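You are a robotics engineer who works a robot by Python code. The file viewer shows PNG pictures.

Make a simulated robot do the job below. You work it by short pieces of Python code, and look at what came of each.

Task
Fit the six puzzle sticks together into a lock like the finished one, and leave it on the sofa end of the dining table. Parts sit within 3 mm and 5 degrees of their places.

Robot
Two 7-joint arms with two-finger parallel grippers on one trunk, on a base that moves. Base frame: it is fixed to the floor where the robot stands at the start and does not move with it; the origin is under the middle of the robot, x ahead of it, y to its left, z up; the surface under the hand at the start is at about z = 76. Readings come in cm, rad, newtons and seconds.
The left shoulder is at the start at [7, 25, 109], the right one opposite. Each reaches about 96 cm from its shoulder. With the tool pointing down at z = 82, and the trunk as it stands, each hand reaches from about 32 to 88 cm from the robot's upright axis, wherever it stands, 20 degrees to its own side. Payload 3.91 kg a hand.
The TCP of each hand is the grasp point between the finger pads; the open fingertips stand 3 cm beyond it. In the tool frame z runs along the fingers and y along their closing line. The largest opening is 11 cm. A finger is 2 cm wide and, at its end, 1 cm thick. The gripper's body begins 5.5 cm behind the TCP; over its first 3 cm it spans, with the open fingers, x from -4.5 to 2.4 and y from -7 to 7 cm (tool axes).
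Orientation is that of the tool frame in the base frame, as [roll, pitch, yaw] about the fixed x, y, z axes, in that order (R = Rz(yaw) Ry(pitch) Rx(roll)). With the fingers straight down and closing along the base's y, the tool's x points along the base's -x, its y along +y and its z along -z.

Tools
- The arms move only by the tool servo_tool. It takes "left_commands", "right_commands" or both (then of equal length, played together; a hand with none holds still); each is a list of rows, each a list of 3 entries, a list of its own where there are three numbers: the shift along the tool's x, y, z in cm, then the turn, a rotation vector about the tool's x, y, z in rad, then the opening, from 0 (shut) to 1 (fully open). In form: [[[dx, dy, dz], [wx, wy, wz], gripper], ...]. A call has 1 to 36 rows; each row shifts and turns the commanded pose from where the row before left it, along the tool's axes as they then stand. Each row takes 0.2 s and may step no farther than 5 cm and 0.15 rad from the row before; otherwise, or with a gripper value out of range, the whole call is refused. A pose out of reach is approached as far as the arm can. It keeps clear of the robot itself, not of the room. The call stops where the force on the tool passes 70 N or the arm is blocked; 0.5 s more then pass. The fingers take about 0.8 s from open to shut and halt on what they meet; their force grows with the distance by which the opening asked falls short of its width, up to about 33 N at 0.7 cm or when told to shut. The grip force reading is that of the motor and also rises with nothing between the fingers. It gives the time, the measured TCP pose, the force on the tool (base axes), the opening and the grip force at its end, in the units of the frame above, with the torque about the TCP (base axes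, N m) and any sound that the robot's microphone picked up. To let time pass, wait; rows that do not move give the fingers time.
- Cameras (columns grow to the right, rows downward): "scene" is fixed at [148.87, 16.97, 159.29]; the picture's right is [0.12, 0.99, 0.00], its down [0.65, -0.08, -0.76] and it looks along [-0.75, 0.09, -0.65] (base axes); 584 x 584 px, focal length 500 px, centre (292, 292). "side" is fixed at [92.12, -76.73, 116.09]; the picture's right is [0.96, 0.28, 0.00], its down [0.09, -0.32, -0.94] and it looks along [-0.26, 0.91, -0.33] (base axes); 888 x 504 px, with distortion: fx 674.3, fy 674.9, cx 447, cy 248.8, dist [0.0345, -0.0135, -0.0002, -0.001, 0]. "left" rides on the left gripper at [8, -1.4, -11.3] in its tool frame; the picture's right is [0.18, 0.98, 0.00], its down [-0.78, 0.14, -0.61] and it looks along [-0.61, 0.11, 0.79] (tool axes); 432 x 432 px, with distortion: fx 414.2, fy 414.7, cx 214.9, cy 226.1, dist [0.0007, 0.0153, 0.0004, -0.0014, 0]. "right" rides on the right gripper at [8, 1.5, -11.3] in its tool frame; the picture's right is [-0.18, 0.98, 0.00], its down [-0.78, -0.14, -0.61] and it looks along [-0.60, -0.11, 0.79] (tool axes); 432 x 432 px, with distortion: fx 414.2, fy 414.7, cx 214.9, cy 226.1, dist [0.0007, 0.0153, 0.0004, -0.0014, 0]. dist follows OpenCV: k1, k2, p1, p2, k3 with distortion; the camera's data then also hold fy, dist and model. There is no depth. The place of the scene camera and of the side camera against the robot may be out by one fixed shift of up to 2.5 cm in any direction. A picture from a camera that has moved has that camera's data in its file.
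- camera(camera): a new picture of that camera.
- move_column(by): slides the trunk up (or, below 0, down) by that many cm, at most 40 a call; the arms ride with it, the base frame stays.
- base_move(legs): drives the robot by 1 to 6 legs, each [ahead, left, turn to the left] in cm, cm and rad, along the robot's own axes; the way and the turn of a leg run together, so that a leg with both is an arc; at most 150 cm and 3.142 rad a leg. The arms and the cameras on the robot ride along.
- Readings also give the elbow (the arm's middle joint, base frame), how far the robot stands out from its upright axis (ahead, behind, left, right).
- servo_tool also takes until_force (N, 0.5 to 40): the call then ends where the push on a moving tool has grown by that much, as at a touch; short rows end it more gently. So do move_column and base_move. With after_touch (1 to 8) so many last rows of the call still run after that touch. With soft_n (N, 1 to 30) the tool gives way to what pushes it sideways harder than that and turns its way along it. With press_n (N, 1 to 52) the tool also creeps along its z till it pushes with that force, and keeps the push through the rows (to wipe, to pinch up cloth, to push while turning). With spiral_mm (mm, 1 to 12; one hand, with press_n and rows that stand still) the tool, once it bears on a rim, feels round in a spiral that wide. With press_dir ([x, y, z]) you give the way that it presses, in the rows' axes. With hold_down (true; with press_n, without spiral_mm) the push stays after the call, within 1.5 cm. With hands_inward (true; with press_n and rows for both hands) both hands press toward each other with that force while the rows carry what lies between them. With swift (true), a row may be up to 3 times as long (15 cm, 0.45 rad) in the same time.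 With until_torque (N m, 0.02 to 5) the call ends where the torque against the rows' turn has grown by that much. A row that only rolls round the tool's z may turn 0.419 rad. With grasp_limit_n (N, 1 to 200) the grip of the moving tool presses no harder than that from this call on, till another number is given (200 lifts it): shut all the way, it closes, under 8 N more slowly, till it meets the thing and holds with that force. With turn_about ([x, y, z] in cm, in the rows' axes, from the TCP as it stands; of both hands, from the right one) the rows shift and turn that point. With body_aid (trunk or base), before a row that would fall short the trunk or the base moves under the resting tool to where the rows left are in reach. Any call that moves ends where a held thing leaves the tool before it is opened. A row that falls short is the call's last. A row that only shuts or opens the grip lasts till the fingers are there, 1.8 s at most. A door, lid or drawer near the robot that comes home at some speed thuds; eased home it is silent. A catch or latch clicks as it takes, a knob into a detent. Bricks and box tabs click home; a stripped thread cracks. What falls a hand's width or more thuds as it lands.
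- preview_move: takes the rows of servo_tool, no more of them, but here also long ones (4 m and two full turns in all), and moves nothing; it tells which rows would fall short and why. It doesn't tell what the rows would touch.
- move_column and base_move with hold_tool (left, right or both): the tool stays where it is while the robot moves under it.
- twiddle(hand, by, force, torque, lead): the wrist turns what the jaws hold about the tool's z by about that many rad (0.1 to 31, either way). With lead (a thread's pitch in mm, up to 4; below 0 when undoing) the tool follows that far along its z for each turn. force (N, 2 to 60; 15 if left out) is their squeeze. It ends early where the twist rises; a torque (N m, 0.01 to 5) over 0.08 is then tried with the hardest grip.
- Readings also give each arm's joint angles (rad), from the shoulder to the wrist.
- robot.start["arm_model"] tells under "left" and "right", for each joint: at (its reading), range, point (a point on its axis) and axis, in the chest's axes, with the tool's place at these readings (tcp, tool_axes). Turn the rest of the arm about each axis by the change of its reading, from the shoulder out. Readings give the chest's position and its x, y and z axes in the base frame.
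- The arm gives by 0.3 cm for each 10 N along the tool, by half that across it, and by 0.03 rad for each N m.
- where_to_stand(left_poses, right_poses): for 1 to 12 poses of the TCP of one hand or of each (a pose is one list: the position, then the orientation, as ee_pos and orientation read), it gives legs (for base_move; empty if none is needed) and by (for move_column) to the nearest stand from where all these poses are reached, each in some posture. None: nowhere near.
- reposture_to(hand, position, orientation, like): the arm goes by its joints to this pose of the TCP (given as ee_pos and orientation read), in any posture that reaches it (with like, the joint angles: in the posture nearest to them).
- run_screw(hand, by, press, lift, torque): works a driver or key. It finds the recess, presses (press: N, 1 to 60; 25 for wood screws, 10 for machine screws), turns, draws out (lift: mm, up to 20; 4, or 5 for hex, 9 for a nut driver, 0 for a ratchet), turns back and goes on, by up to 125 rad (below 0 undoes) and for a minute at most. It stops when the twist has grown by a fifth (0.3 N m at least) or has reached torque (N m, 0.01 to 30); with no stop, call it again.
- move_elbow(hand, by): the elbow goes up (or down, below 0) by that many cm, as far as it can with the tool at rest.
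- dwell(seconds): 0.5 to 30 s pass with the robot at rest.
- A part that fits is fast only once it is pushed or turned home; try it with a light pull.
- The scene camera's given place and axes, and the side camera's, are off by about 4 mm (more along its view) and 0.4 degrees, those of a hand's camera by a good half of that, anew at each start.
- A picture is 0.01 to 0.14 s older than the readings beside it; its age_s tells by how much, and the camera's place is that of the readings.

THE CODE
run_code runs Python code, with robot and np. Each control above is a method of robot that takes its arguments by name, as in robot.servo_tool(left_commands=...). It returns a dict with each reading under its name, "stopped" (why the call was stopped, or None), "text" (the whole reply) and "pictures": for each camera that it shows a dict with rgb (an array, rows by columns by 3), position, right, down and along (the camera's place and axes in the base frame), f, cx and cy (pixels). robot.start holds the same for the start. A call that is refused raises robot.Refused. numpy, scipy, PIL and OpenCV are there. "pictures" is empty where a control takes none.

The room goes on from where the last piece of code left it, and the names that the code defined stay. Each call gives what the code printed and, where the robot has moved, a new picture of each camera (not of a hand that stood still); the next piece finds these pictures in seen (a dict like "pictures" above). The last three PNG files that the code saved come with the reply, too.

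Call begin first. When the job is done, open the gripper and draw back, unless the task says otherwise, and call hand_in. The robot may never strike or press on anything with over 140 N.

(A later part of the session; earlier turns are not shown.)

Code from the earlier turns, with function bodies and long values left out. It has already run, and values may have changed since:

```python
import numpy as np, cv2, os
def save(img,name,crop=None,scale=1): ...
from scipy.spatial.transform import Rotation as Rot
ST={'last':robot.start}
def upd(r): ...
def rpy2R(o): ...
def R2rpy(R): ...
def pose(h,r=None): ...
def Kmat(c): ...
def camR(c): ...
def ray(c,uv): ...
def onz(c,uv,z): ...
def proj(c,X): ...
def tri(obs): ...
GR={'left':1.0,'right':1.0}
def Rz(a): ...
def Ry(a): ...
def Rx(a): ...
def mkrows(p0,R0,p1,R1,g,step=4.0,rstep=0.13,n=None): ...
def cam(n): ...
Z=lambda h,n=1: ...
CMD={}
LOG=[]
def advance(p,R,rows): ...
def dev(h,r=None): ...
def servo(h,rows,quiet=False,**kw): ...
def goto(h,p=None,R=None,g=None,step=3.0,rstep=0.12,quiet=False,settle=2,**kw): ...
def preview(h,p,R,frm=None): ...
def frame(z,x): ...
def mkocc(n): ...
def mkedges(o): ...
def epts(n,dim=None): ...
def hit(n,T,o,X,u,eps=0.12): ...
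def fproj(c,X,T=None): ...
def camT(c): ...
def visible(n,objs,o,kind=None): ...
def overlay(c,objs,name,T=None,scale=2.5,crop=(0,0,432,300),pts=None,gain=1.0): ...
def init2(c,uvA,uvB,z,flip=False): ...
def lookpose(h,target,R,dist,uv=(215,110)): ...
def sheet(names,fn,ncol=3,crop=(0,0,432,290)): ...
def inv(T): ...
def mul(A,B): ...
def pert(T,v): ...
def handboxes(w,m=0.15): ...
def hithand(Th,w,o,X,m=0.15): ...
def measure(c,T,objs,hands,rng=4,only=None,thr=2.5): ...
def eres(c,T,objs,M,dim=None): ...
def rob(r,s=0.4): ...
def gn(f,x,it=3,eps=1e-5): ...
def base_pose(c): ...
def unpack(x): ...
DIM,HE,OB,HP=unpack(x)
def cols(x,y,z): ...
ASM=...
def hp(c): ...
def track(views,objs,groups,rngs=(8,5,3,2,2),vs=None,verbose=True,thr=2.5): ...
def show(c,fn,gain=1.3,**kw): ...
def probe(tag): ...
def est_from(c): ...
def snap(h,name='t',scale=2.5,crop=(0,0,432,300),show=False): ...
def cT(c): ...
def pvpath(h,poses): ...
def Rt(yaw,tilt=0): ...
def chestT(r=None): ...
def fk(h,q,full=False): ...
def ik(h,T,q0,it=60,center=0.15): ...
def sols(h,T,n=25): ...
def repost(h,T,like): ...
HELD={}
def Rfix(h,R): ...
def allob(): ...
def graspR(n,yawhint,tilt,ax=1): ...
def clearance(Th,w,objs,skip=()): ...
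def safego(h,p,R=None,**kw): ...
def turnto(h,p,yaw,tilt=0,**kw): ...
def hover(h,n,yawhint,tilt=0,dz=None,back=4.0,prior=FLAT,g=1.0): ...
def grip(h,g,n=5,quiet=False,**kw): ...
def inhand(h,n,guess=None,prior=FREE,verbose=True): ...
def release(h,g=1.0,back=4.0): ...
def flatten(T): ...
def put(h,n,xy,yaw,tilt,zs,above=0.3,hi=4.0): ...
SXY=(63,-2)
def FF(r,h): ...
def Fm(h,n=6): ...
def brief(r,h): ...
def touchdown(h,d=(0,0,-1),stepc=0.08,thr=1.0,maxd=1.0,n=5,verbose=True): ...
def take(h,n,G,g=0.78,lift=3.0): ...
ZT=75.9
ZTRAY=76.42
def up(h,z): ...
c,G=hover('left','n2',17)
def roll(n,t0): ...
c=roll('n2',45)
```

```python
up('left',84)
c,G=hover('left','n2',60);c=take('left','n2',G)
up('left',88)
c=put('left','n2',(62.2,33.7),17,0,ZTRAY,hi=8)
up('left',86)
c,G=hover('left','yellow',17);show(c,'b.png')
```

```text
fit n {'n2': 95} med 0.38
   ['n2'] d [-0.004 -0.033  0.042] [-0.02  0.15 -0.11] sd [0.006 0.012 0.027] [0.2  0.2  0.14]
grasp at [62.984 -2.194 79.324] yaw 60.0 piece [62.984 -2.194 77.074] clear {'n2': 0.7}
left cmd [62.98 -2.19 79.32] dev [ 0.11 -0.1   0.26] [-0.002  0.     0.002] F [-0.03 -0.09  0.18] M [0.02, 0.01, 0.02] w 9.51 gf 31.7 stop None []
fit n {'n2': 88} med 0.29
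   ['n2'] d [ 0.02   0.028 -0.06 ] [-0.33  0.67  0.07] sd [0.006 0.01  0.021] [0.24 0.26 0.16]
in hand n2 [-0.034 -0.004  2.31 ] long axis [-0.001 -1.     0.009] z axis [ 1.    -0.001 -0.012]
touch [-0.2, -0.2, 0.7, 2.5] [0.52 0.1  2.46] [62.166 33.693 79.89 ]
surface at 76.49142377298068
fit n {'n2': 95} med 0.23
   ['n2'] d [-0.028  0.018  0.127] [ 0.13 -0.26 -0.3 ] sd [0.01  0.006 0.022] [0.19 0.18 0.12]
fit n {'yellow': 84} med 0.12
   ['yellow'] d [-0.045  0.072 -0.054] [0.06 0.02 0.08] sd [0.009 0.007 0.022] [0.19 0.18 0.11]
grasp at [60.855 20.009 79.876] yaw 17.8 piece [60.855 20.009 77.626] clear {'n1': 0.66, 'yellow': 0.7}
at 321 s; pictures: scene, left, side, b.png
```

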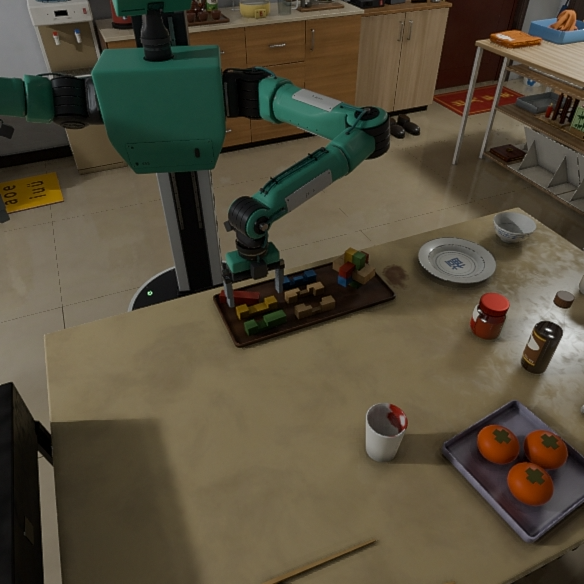

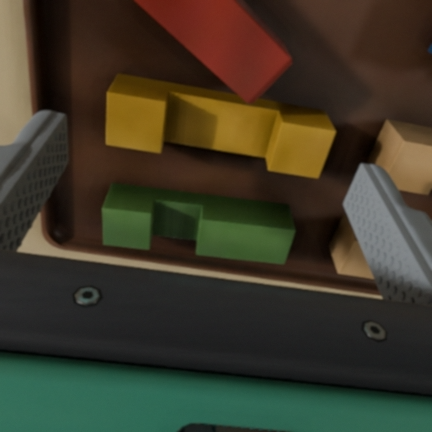

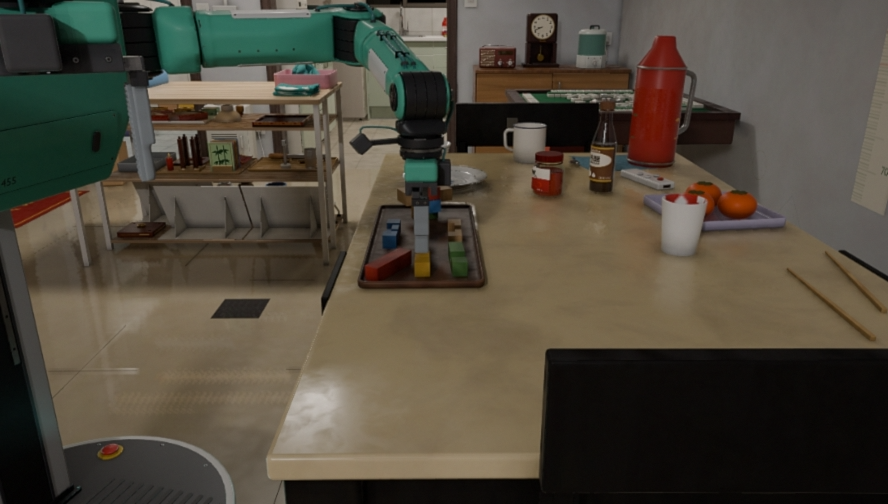

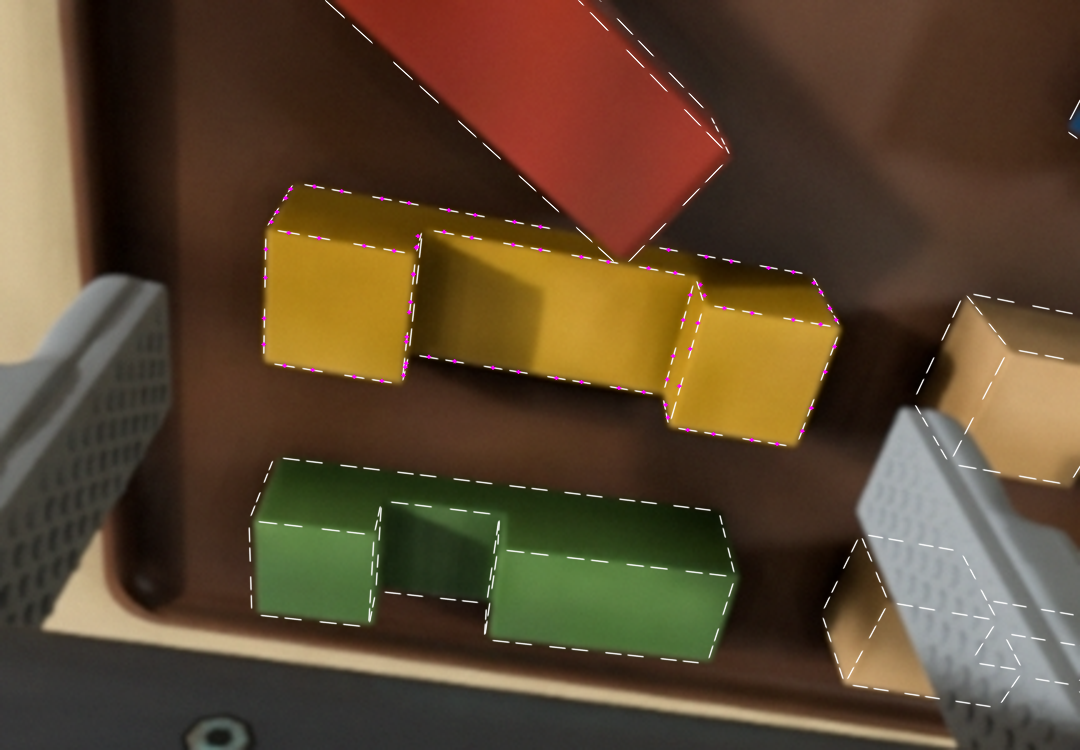

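```python
c=take('left','yellow',G);up('left',87)
c=put('left','yellow',SXY,60,0,ZT,hi=7)
c=roll('yellow',-45);show(c,'a.png',gain=1)
c=roll('yellow',-45);show(c,'b.png',gain=1);print(OB['yellow'])
```

```text
left cmd [60.86 20.01 79.88] dev [ 0.1  -0.11  0.11] [-0.004 -0.001 -0.007] F [-0.13  0.   -0.08] M [-0.02, -0.01, -0.01] w 9.49 gf 31.5 stop None []
fit n {'yellow': 80} med 0.14
   ['yellow'] d [-0.119 -0.051 -0.022] [ 0.68 -0.46  0.42] sd [0.011 0.006 0.022] [0.31 0.24 0.17]
in hand yellow [ 0.129 -0.013  2.272] long axis [ 0.007  1.    -0.01 ] z axis [ 0.024 -0.01  -1.   ]
touch [0.0, -0.2, -0.1, 0.0, 0.4, 0.3, 3.0] [ 0.74 -0.68  2.96] [63.053 -1.881 79.092]
surface at 75.86800573466196
fit n {'yellow': 84} med 0.31
   ['yellow'] d [-0.088  0.146  0.045] [-0.08  0.19  0.01] sd [0.006 0.01  0.024] [0.18 0.2  0.12]
fit n {'yellow': 84} med 0.21
   ['yellow'] d [ 0.109  0.023 -0.016] [-0.18  0.07 -0.58] sd [0.013 0.022 0.011] [0.17 0.16 0.38]
grasp at [62.145 -3.542 78.933] yaw 59.6 piece [63.128 -1.864 76.989] clear {'yellow': 0.7}
left cmd [62.15 -3.54 78.93] dev [ 0.07 -0.02  0.15] [-0.007  0.006 -0.004] F [-0.11  0.11  0.11] M [-0.01, -0.02, 0.02] w 9.55 gf 32.2 stop None []
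fit n {'yellow': 69} med 0.17
   ['yellow'] d [-0.063 -0.092  0.057] [-0.13  0.59  0.67] sd [0.017 0.028 0.01 ] [0.21 0.17 0.45]
in hand yellow [0.039 0.008 2.632] long axis [ 0.003  1.    -0.013] z axis [-0.714 -0.007 -0.7  ]
touch [-0.0, 0.3, 0.1, -0.0, 0.1, 3.2] [-0.06 -0.96  3.16] [63.951 -0.369 78.733]
surface at 75.94372262047987
fit n {'yellow': 78} med 0.33
   ['yellow'] d [-0.21  -0.072 -0.036] [-0.02  0.1   0.37] sd [0.008 0.012 0.029] [0.2  0.2  0.14]
fit n {'yellow': 70} med 0.21
   ['yellow'] d [ 0.172  0.221 -0.01 ] [-0.21  0.15 -0.03] sd [0.015 0.023 0.011] [0.19 0.17 0.46]
grasp at [62.115 -3.574 78.927] yaw 59.9 piece [63.092 -1.892 76.983] clear {'yellow': 0.7}
left cmd [62.12 -3.57 78.93] dev [0.01 0.06 0.17] [ 0.     0.004 -0.003] F [-0.02 -0.17  0.11] M [-0.02, 0.03, 0.02] w 9.52 gf 31.8 stop None []
fit n {'yellow': 55} med 0.17
   ['yellow'] d [ 0.007  0.015 -0.015] [ 0.4  -0.39  0.63] sd [0.025 0.03  0.01 ] [0.25 0.22 0.7 ]
in hand yellow [-0.001  0.001  2.772] long axis [ 0.009  1.    -0.006] z axis [-0.711  0.011  0.704]
touch [0.2, 0.2, 0.3, 0.1, 0.3, 0.4, 3.0] [-0.54 -0.71  2.97] [63.98  -0.304 78.781]
surface at 75.85649931373648
fit n {'yellow': 67} med 0.28
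   ['yellow'] d [-0.102 -0.001 -0.026] [0.09 0.02 0.08] sd [0.01  0.016 0.038] [0.21 0.21 0.14]
(array([62.976, -2.022, 76.922]), array([[-0.498, -0.867,  0.   ],
       [-0.867,  0.498, -0.   ],
       [ 0.   ,  0.   , -1.   ]]))
at 432 s; pictures: scene, left, side, a.png, b.png
```

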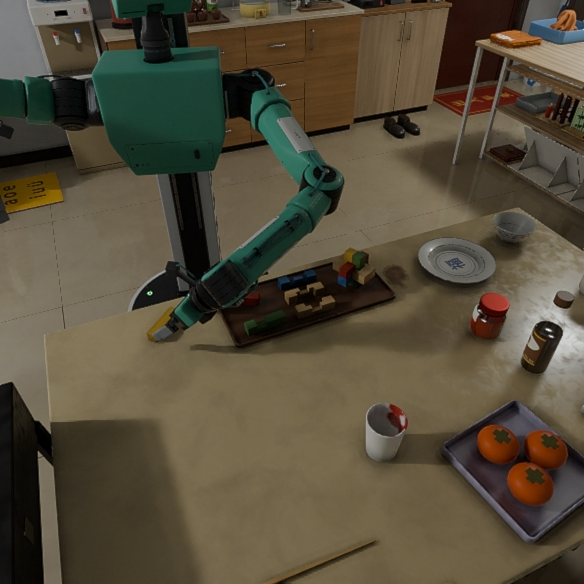

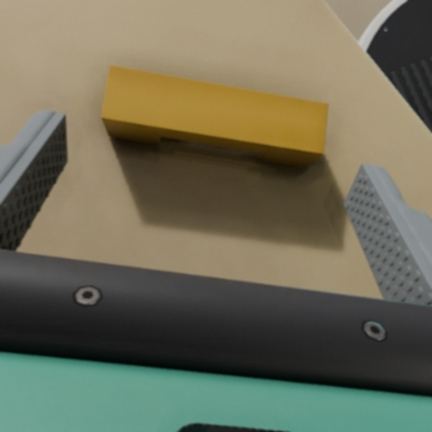

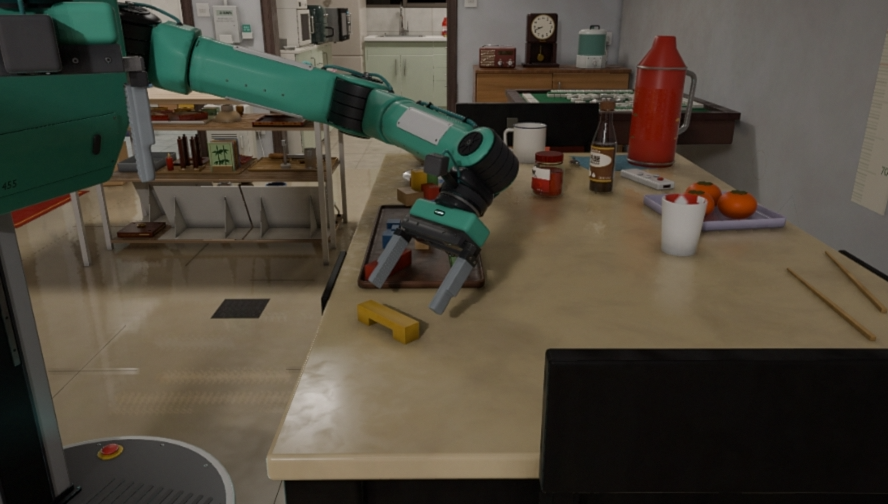

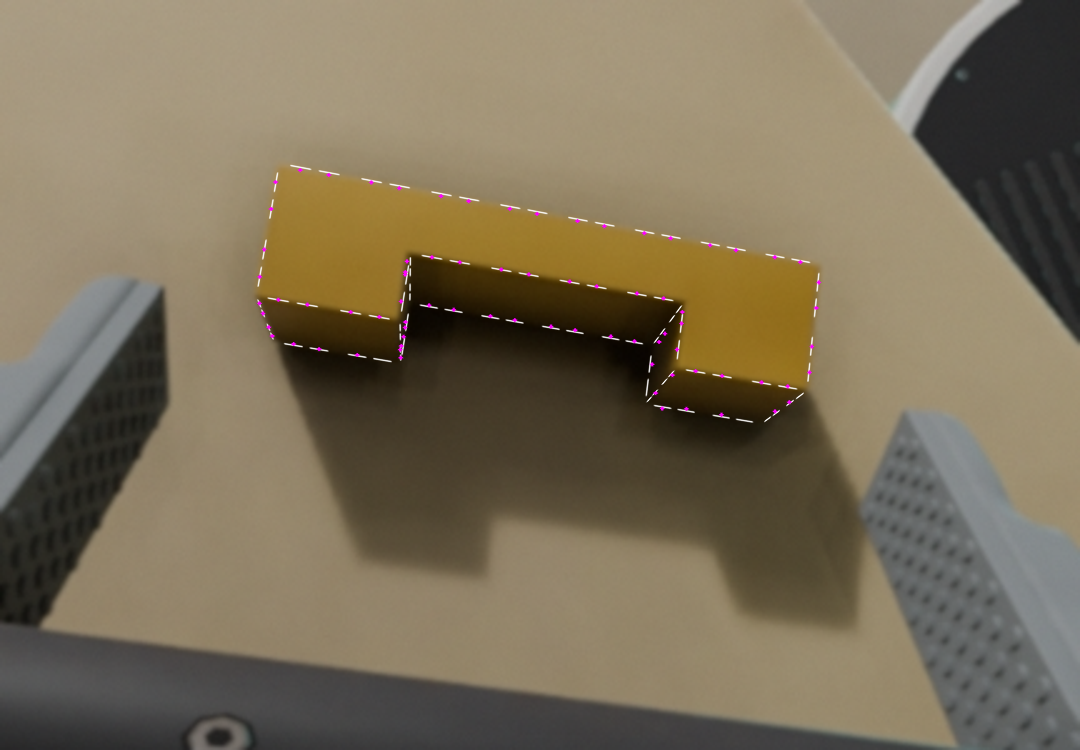

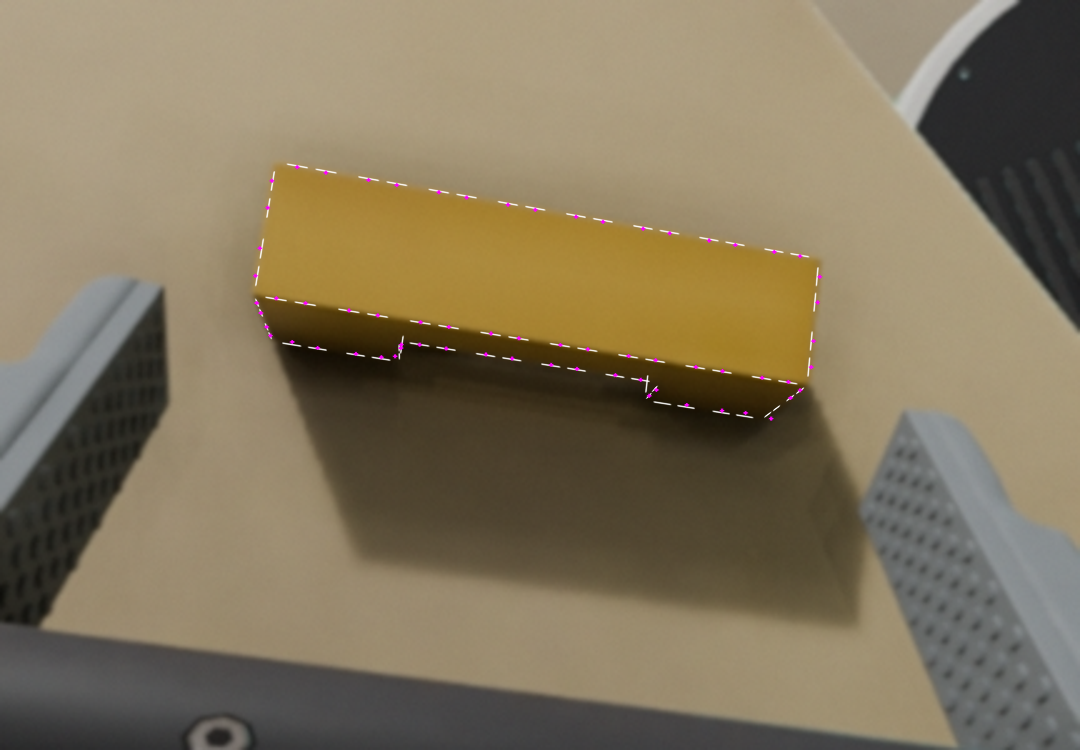

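```python
def Rfix(h,R): return R
def orient(h,R,tol=0.0025,tries=8,p=None):
    for i in range(tries):
        e=Rot.from_matrix(pose(h)[1]@R.T).as_rotvec()
        if np.linalg.norm(e)<tol: break
        b=OBIAS[h];OBIAS[h]=b+0.3*e
        k=Rot.from_rotvec([0,0,0.03]).as_matrix();Rc=Rot.from_rotvec(-OBIAS[h]).as_matrix()@R
        p0,R0=CMD[h]
        servo(h,mkrows(p0,R0,p0,k@Rc,GR[h])+mkrows(p0,k@Rc,p0,Rc,GR[h])+Z(h,3),quiet=True)
    e=Rot.from_matrix(pose(h)[1]@R.T).as_rotvec();print('orient',i,e.round(4));return e
OBIAS={'left':np.zeros(3),'right':np.zeros(3)}
up('left',84)
c,G=hover('left','yellow',60);c=take('left','yellow',G)
up('left',87)
c=put('left','yellow',(61.5,19.8),18,0,ZTRAY,hi=7)
up('left',86)
c,G=hover('left','blue',17);show(c,'b.png')
```

```text
fit n {'yellow': 69} med 0.36
   ['yellow'] d [0.143 0.135 0.014] [-0.16  0.14  0.2 ] sd [0.008 0.011 0.025] [0.19 0.21 0.13]
grasp at [63.119 -1.887 79.186] yaw 60.3 piece [63.119 -1.887 76.936] clear {'yellow': 0.7}
left cmd [63.12 -1.89 79.19] dev [0.12 0.09 0.22] [-0.002  0.004 -0.004] F [-0.05 -0.06  0.31] M [0.0, 0.02, 0.02] w 9.5 gf 32.6 stop None []
fit n {'yellow': 56} med 0.12
   ['yellow'] d [-0.044  0.004 -0.191] [-0.11  0.29  0.24] sd [0.013 0.018 0.031] [0.35 0.49 0.31]
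in hand yellow [0.018 0.04  2.441] long axis [ 0.004  1.    -0.004] z axis [0.008 0.004 1.   ]
touch [-0.1, -0.4, 0.1, 0.1, 0.3, -0.0, 0.1, 2.4] [0.4  0.18 2.36] [61.529 19.768 79.701]
surface at 76.22763234280347
fit n {'yellow': 70} med 0.17
   ['yellow'] d [-0.123 -0.143  0.22 ] [ 0.13 -0.3  -0.2 ] sd [0.009 0.007 0.022] [0.21 0.18 0.12]
fit n {'blue': 110} med 0.14
   ['blue'] d [-0.193  0.064 -0.087] [ 0.02 -0.1   0.14] sd [0.009 0.005 0.022] [0.19 0.18 0.11]
grasp at [51.598 30.818 79.89 ] yaw 15.0 piece [51.598 30.818 77.64 ] clear {'blue': 0.7, 'n2_m': 1.76}
at 474 s; pictures: scene, left, side, b.png
```

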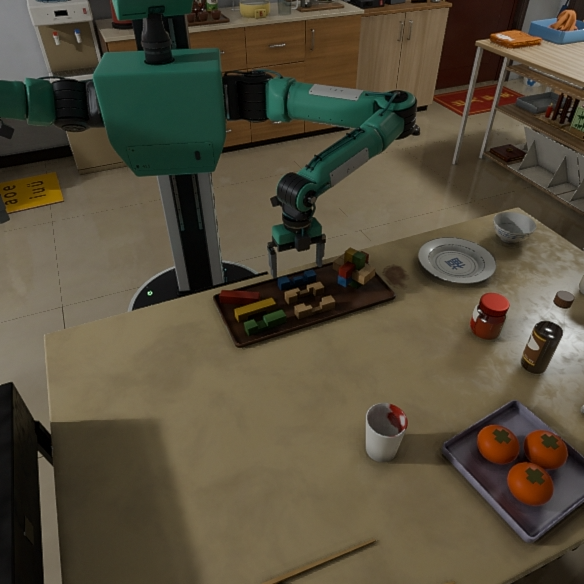

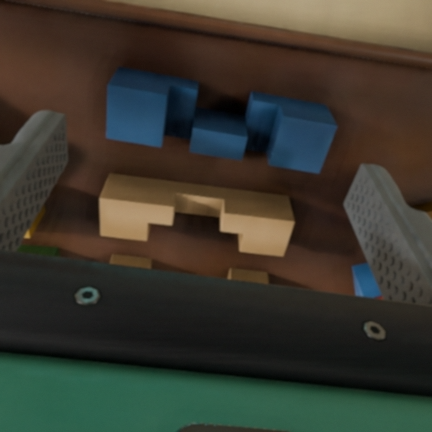

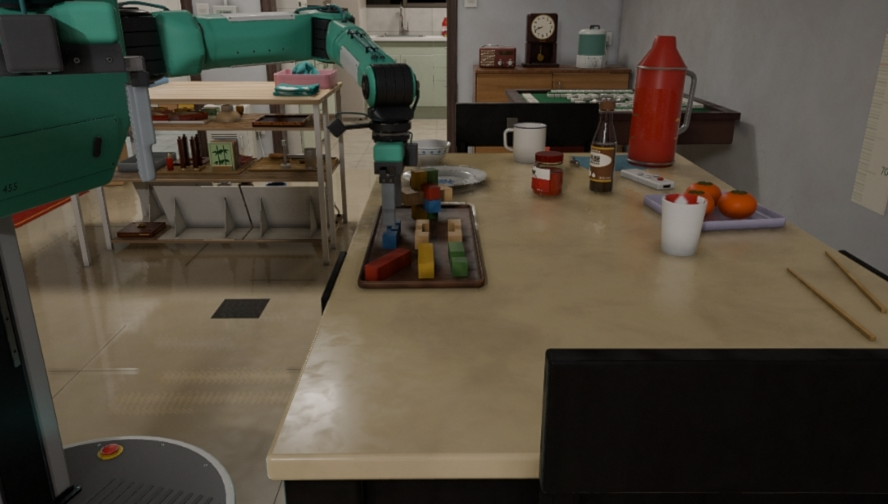

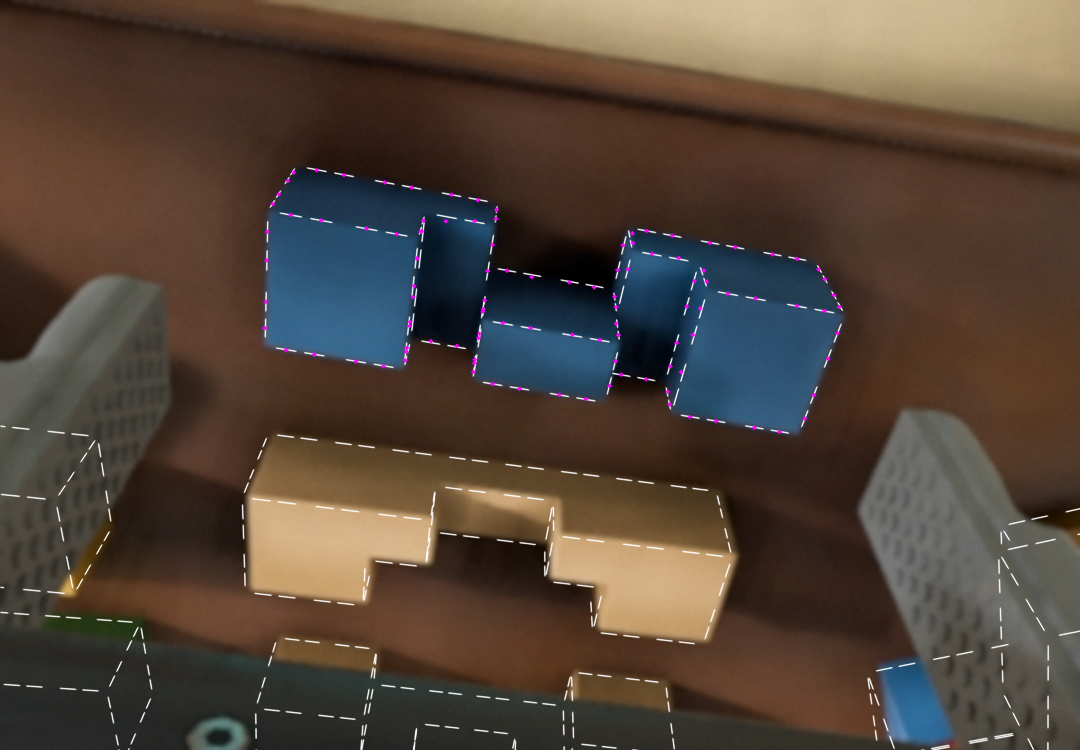

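```python
c=take('left','blue',G);up('left',88)
c=put('left','blue',SXY,60,0,ZT,hi=8)
c=roll('blue',45);show(c,'a.png',gain=1);print(OB['blue'])
up('left',84)
c,G=hover('left','blue',60);c=take('left','blue',G);show(c,'b.png',gain=1)
up('left',88)
c=put('left','blue',(51.9,30.4),16,0,ZTRAY,hi=8)
up('left',86)
c,G=hover('left','green',17);show(c,'c.png')
```

```text
left cmd [51.6  30.82 79.89] dev [ 0.29 -0.06  0.29] [-0.002  0.005 -0.002] F [0.11 0.32 0.91] M [0.01, -0.06, 0.0] w 9.52 gf 32.3 stop None []
fit n {'blue': 100} med 0.21
   ['blue'] d [-0.133 -0.036 -0.27 ] [0.42 0.17 0.2 ] sd [0.01  0.006 0.02 ] [0.27 0.3  0.15]
in hand blue [ 0.137 -0.     2.521] long axis [ 0.004  1.    -0.011] z axis [ 0.006 -0.011 -1.   ]
touch [0.2, -0.2, -0.0, 0.1, -0.2, 0.2, 0.1, 0.2, 3.1] [-0.02 -0.22  3.07] [63.068 -1.882 79.181]
surface at 75.89557447734768
fit n {'blue': 107} med 0.13
   ['blue'] d [ 0.012 -0.003 -0.098] [ 0.06  0.08 -0.24] sd [0.005 0.009 0.022] [0.17 0.18 0.11]
fit n {'blue': 99} med 0.15
   ['blue'] d [-0.009 -0.09   0.093] [ 0.06  0.07 -0.01] sd [0.007 0.009 0.023] [0.19 0.19 0.11]
grasp at [64.04  -0.553 78.923] yaw 60.0 piece [63.068 -2.238 76.979] clear {'blue': 0.7}
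left cmd [64.04 -0.55 78.92] dev [ 0.16 -0.21  0.47] [-0.005  0.002  0.   ] F [-0.01 -0.19  0.39] M [0.01, 0.04, -0.02] w 9.54 gf 32.6 stop None []
fit n {'blue': 89} med 0.20
   ['blue'] d [ 0.075  0.17  -0.332] [ 0.41  0.47 -0.34] sd [0.008 0.006 0.03 ] [0.25 0.32 0.1 ]
in hand blue [-0.366  0.02   2.852] long axis [ 0.005  1.    -0.013] z axis [ 0.709 -0.012 -0.705]
touch [0.1, 0.3, 0.3, -0.3, 0.2, 0.2, 0.0, 0.9, 3.0] [-0.11 -0.01  3.  ] [61.88  -3.98  78.418]
surface at 75.77097206319239
fit n {'blue': 102} med 0.17
   ['blue'] d [ 0.053 -0.05   0.127] [-0.1   0.09 -0.86] sd [0.012 0.022 0.009] [0.16 0.13 0.32]
(array([63.178, -2.155, 76.988]), array([[-0.   , -0.864, -0.503],
       [-0.   ,  0.503, -0.864],
       [ 1.   , -0.   , -0.   ]]))
fit n {'blue': 98} med 0.15
   ['blue'] d [-0.117 -0.018 -0.014] [ 0.08  0.13 -0.16] sd [0.005 0.009 0.022] [0.18 0.18 0.1 ]
grasp at [63.06  -2.173 79.225] yaw 59.6 piece [63.06  -2.173 76.975] clear {'blue': 0.7}
left cmd [63.06 -2.17 79.22] dev [ 0.2  -0.17  0.35] [0.002 0.001 0.001] F [-0.06 -0.08  0.14] M [0.01, 0.0, 0.0] w 9.54 gf 31.7 stop None []
fit n {'blue': 94} med 0.31
   ['blue'] d [-0.047 -0.074 -0.224] [ 0.1  -0.32  0.04] sd [0.005 0.009 0.017] [0.22 0.23 0.13]
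in hand blue [0.088 0.002 2.474] long axis [0.001 1.    0.001] z axis [ 1.    -0.001  0.005]
touch [0.1, -0.2, -0.2, 0.1, -0.0, -0.1, -0.0, 1.1] [ 0.05 -0.1   1.06] [51.985 30.422 79.734]
surface at 76.30977745659172
fit n {'blue': 95} med 0.17
   ['blue'] d [-0.016  0.005  0.084] [ 0.16 -0.14 -0.09] sd [0.009 0.006 0.021] [0.18 0.18 0.11]
fit n {'green': 88} med 0.14
   ['green'] d [-0.242  0.005 -0.166] [0.01 0.14 0.03] sd [0.01  0.007 0.025] [0.2  0.18 0.12]
grasp at [66.014 21.554 79.78 ] yaw 19.7 piece [66.014 21.554 77.53 ] clear {'n2': 0.74, 'green': 0.7}
at 598 s; pictures: scene, left, side, a.png, b.png, c.png
```

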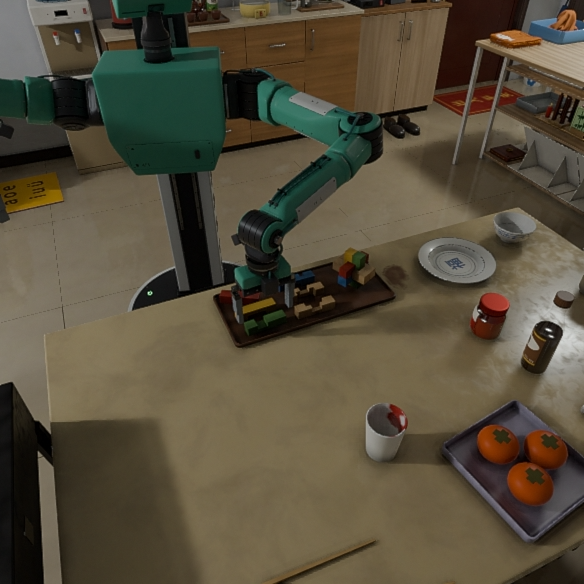

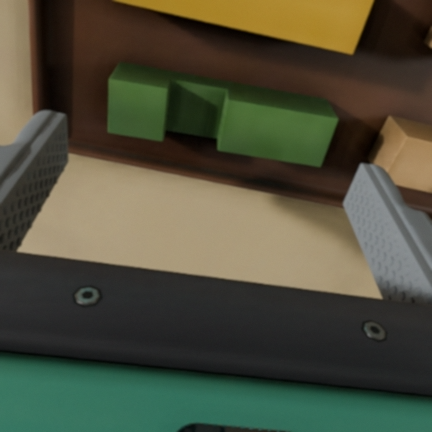

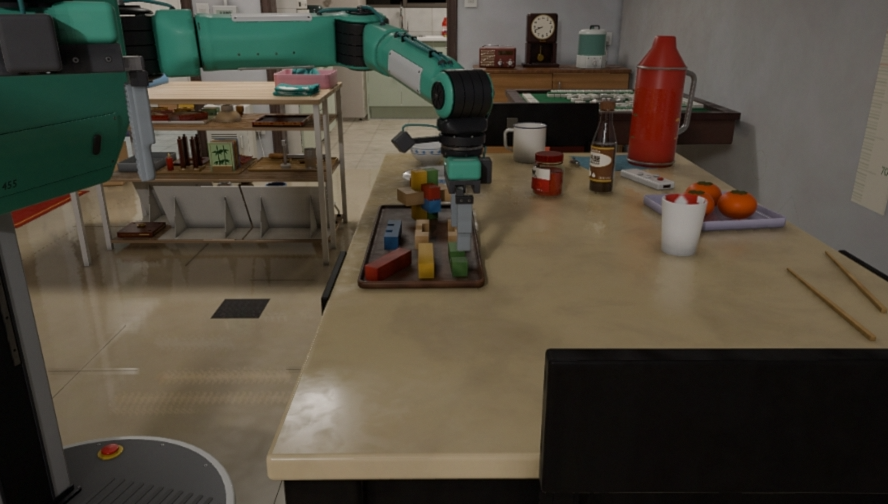

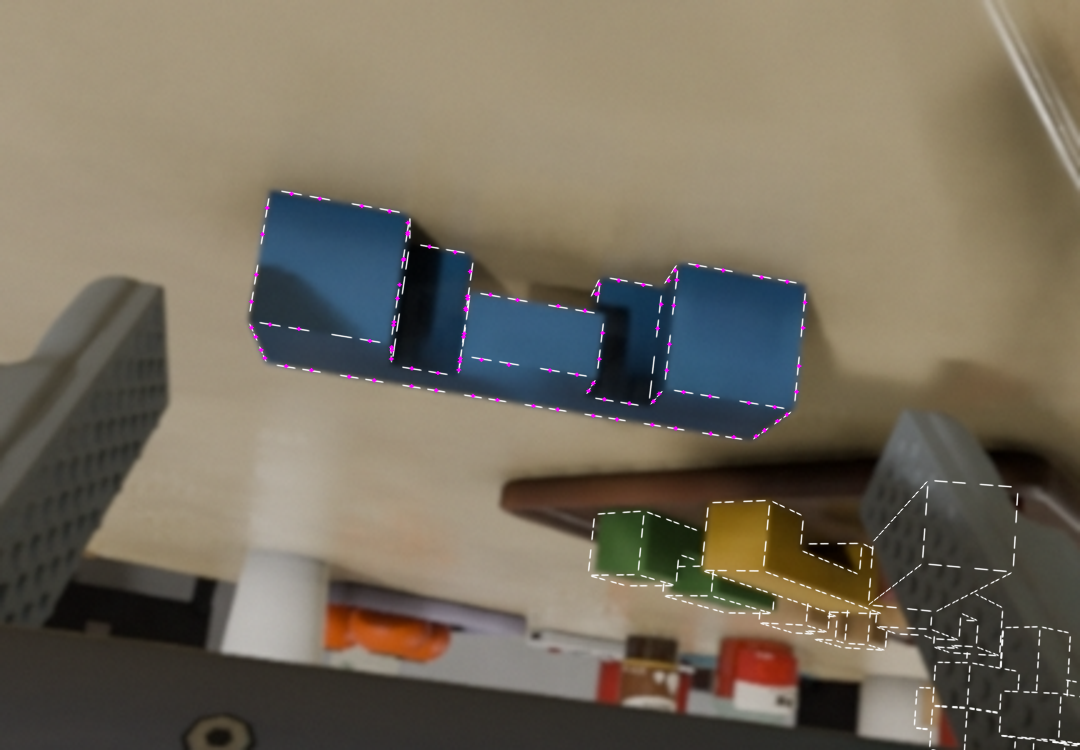

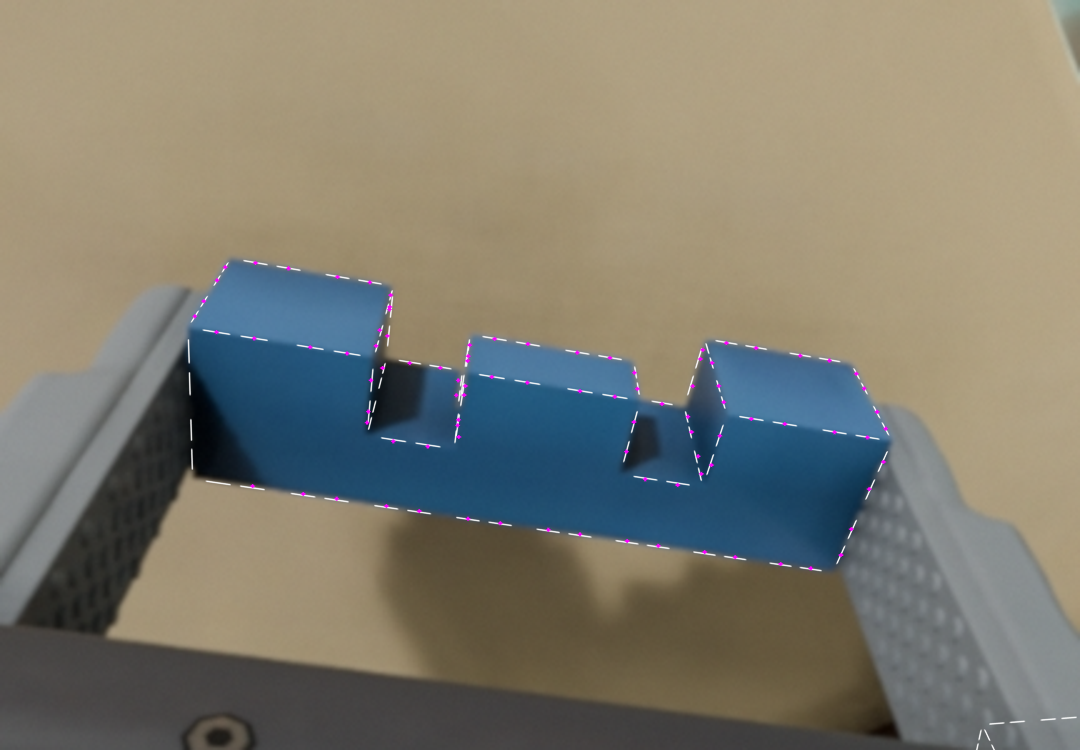

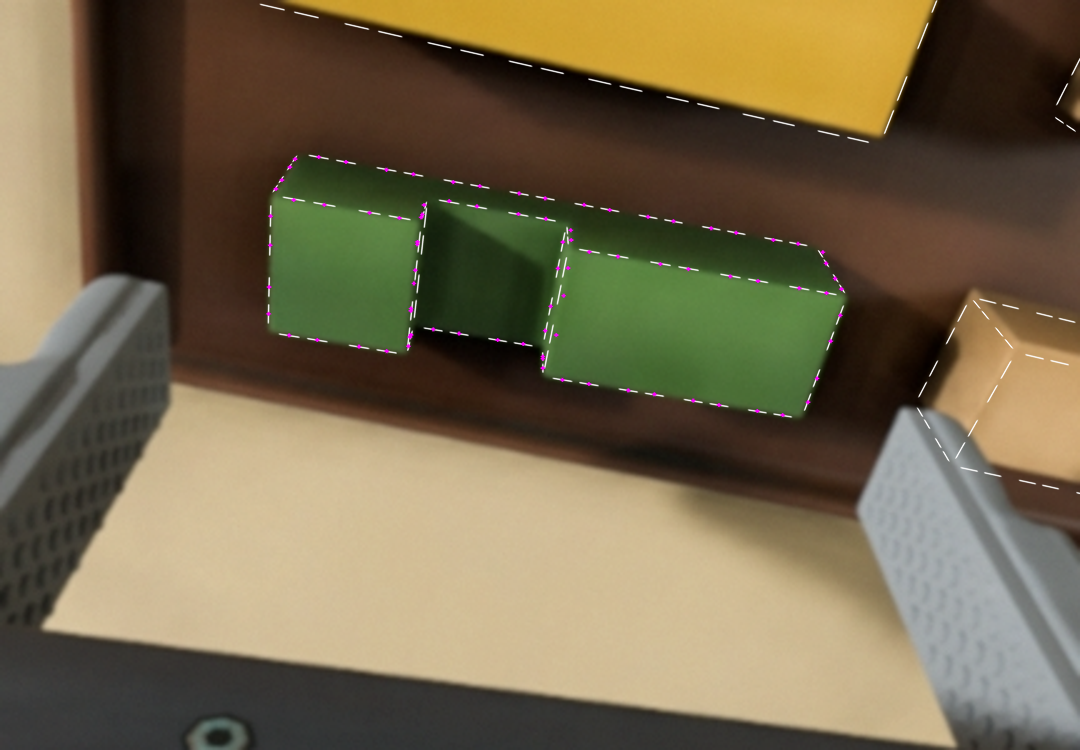

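```python
SYNC={'left':True,'right':True}
def servo(h,rows,quiet=False,**kw):
    prev=pose(h)[0]
    r=upd(robot.servo_tool(**{h+'_commands':rows},**kw))
    GR[h]=rows[-1][2]
    old=CMD[h][0];CMD[h]=advance(*CMD[h],rows)
    LOG.append((h,CMD[h],pose(h,r),r['stopped']))
    if not quiet or r['stopped']: brief(r,h)
    if r['stopped']: CMD[h]=pose(h,r)
    elif SYNC[h] and np.linalg.norm(CMD[h][0]-old)>0.3 and not any(np.abs(rows[-1][0])>0) and np.linalg.norm(FF(r,h))<1.0:
        CMD[h]=(CMD[h][0]+0.2*dev(h,r)[0],CMD[h][1])
    return r
d=np.array([m[0]-cm[0] for hh,cm,m,s in LOG[-40:] if hh=='left']);print(d.mean(0),d.std(0))
w=np.array([Rot.from_matrix(m[1]@cm[1].T).as_rotvec() for hh,cm,m,s in LOG[-200:] if hh=='left']);print(w.mean(0),w.std(0))
CMD['left']=(CMD['left'][0]+d.mean(0),CMD['left'][1])
c,G=hover('left','green',17)
c=take('left','green',G);up('left',88)
WXY=(64,-4)
turnto('left',[64,6,88],-70,quiet=True)
c=put('left','green',WXY,-180,0,ZT,hi=7);show(c,'a.png',gain=1);print(OB['green'],ST['last']['left_joint angles'])
```

```text
[ 0.224 -0.078  0.38 ] [0.089 0.089 0.094]
[-0.004  0.003 -0.002] [0.003 0.002 0.003]
fit n {'green': 86} med 0.11
   ['green'] d [ 0.139 -0.012  0.17 ] [0.04 0.09 0.03] sd [0.011 0.006 0.024] [0.2  0.18 0.13]
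grasp at [66.153 21.542 79.95 ] yaw 19.8 piece [66.153 21.542 77.7  ] clear {'n2': 0.83, 'green': 0.7}
left cmd [66.12 21.55 79.96] dev [-0.14  0.1   0.06] [-0.     0.003 -0.004] F [0.01 0.18 0.01] M [0.01, 0.01, 0.04] w 9.52 gf 31.8 stop None []
fit n {'green': 70} med 0.14
   ['green'] d [ 0.186  0.034 -0.191] [ 0.97 -0.25  0.65] sd [0.02  0.009 0.035] [0.42 0.3  0.25]
in hand green [-0.187 -0.03   2.441] long axis [ 0.011  1.    -0.016] z axis [ 0.023 -0.017 -1.   ]
touch [0.3, -0.0, 0.2, 0.2, 0.4, 0.7, 2.9] [-0.01 -0.87  2.88] [64.186 -4.042 79.285]
surface at 75.87649252005556
fit n {'green': 86} med 0.25
   ['green'] d [ 0.001  0.066 -0.029] [-0.02  0.15 -0.57] sd [0.012 0.006 0.027] [0.2  0.18 0.13]
(array([63.966, -4.021, 76.941]), array([[-1.   ,  0.003, -0.   ],
       [-0.003, -1.   , -0.   ],
       [ 0.   , -0.   ,  1.   ]])) [1.531, 0.141, -1.674, 1.281, 1.567, -1.454, -1.998]
at 638 s; pictures: scene, left, side, a.png
```

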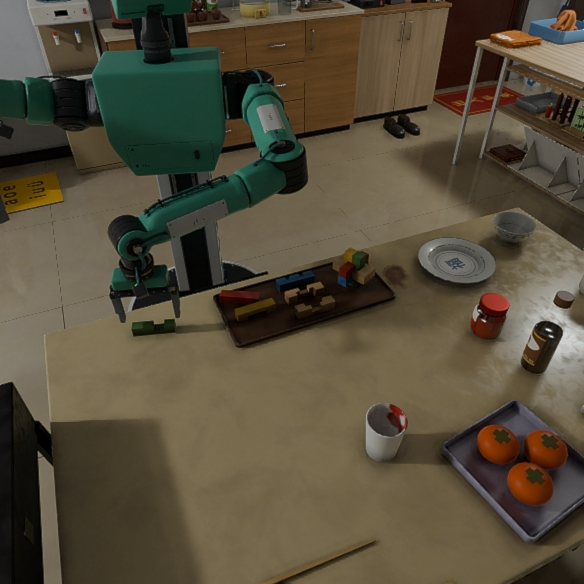

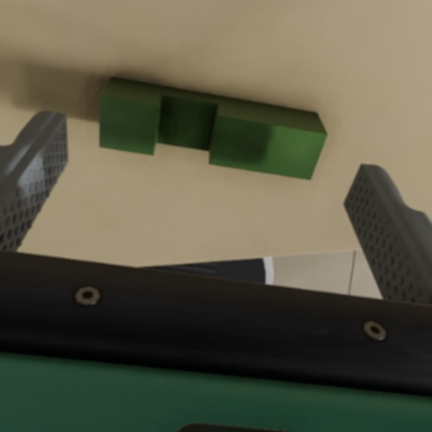

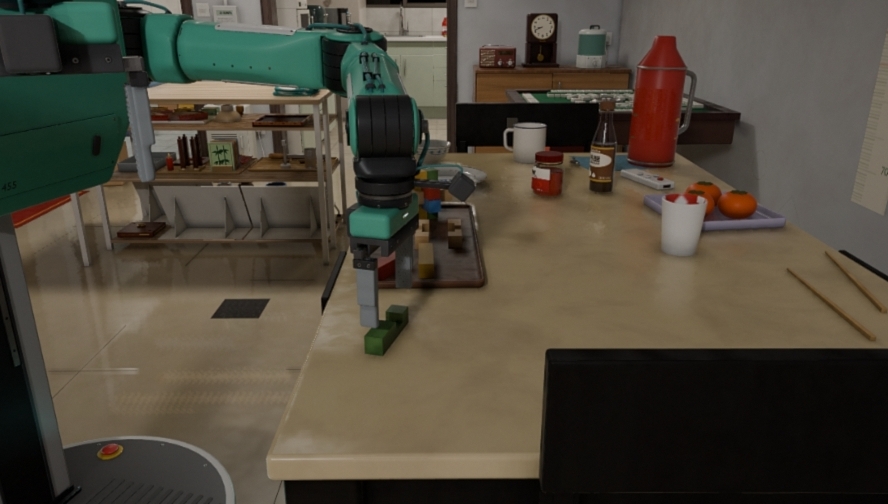

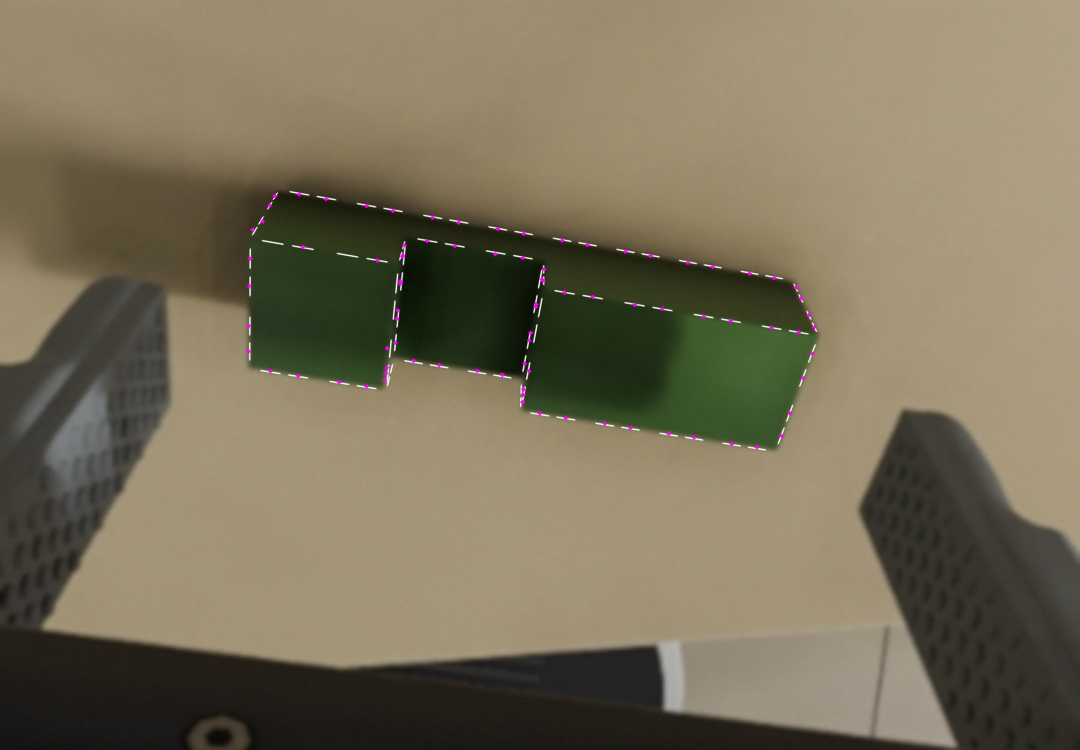

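```python
TA=mul(OB['green'],inv(ASM['green']));print(TA)
up('left',88);turnto('left',[60,12,88],-80,quiet=True);turnto('left',[54,26,87],10,quiet=True)
c,G=hover('left','blue',16)
orient('left',G[1])
c=take('left','blue',G);up('left',88)
def want(n,TA,off): return mul(TA,(ASM[n][0]+np.array(off,float),ASM[n][1]))
D=want('blue',TA,(-2.2,0,0.15));Hd=mul(D,inv(HELD['blue']));print(Hd[0],np.degrees(R2rpy(Hd[1])))
turnto('left',Hd[0]+[0,0,4],-90,quiet=True)
safego('left',Hd[0],Rt(-90),step=0.8,settle=3)
orient('left',Rt(-90))
c=snap('left');ob=allob();ob['blue']=mul(c['est'],HELD['blue'])
ob=track(c,ob,[(['blue'],[.1,.1,.1,.02,.02,.02]),(['green'],[.3,.3,.1,.004,.004,.03])]);show(c,'a.png',gain=1.2)
def relerr(ob,n,ref,off):
    TAo=mul(ob[ref],inv(ASM[ref]));D=want(n,TAo,off);C=ob[n]
    e=TAo[1].T@(C[0]-D[0]);w=TAo[1].T@Rot.from_matrix(C[1]@D[1].T).as_rotvec()
    return e,w,TAo
e,w,_=relerr(ob,'blue','green',(0,0,0));print(e,np.degrees(w))
```

```text
(array([63.966, -4.021, 78.141]), array([[ 0.   , -1.   , -0.003],
       [ 0.   , -0.003,  1.   ],
       [-1.   ,  0.   ,  0.   ]]))
fit n {'blue': 90} med 0.14
   ['blue'] d [ 0.127 -0.103  0.092] [ 0.12 -0.16  0.09] sd [0.009 0.006 0.021] [0.18 0.18 0.11]
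grasp at [52.136 30.243 79.884] yaw 15.8 piece [52.136 30.243 77.634] clear {'blue': 0.7}
orient 5 [-0.    -0.002  0.   ]
left cmd [52.14 30.24 79.86] dev [-0.09 -0.01 -0.02] [-0.005  0.003  0.001] F [-0.14  0.09  0.32] M [-0.04, 0.02, 0.02] w 9.53 gf 32.3 stop None []
fit n {'blue': 84} med 0.19
   ['blue'] d [0.047 0.012 0.067] [ 0.54 -0.19  0.04] sd [0.012 0.007 0.023] [0.29 0.3  0.18]
in hand blue [-0.048 -0.001  2.183] long axis [ 0.001  1.    -0.009] z axis [ 1.    -0.001  0.009]
[63.991 -5.042 82.525] [-179.457   -0.523   90.15 ]
left cmd [63.99 -5.04 82.52] dev [ 0.02 -0.07  0.3 ] [-0.002  0.004  0.004] F [ 0.07 -0.23 -0.51] M [0.0, 0.03, -0.02] w 9.53 gf 32.6 stop None []
orient 5 [-0.002 -0.001  0.   ]
fit n {'blue': 80, 'green': 47} med 0.18
   ['blue'] d [-0.005 -0.039 -0.047] [-0.01  0.21 -0.02] sd [0.006 0.016 0.028] [0.22 0.31 0.19]
   ['green'] d [ 0.043 -0.163 -0.006] [ 0.   -0.12  0.22] sd [0.006 0.025 0.045] [0.2  0.18 0.14]
[-2.283 -0.056  0.206] [ 0.381  0.65  -0.248]
at 675 s; pictures: scene, left, side, a.png
```

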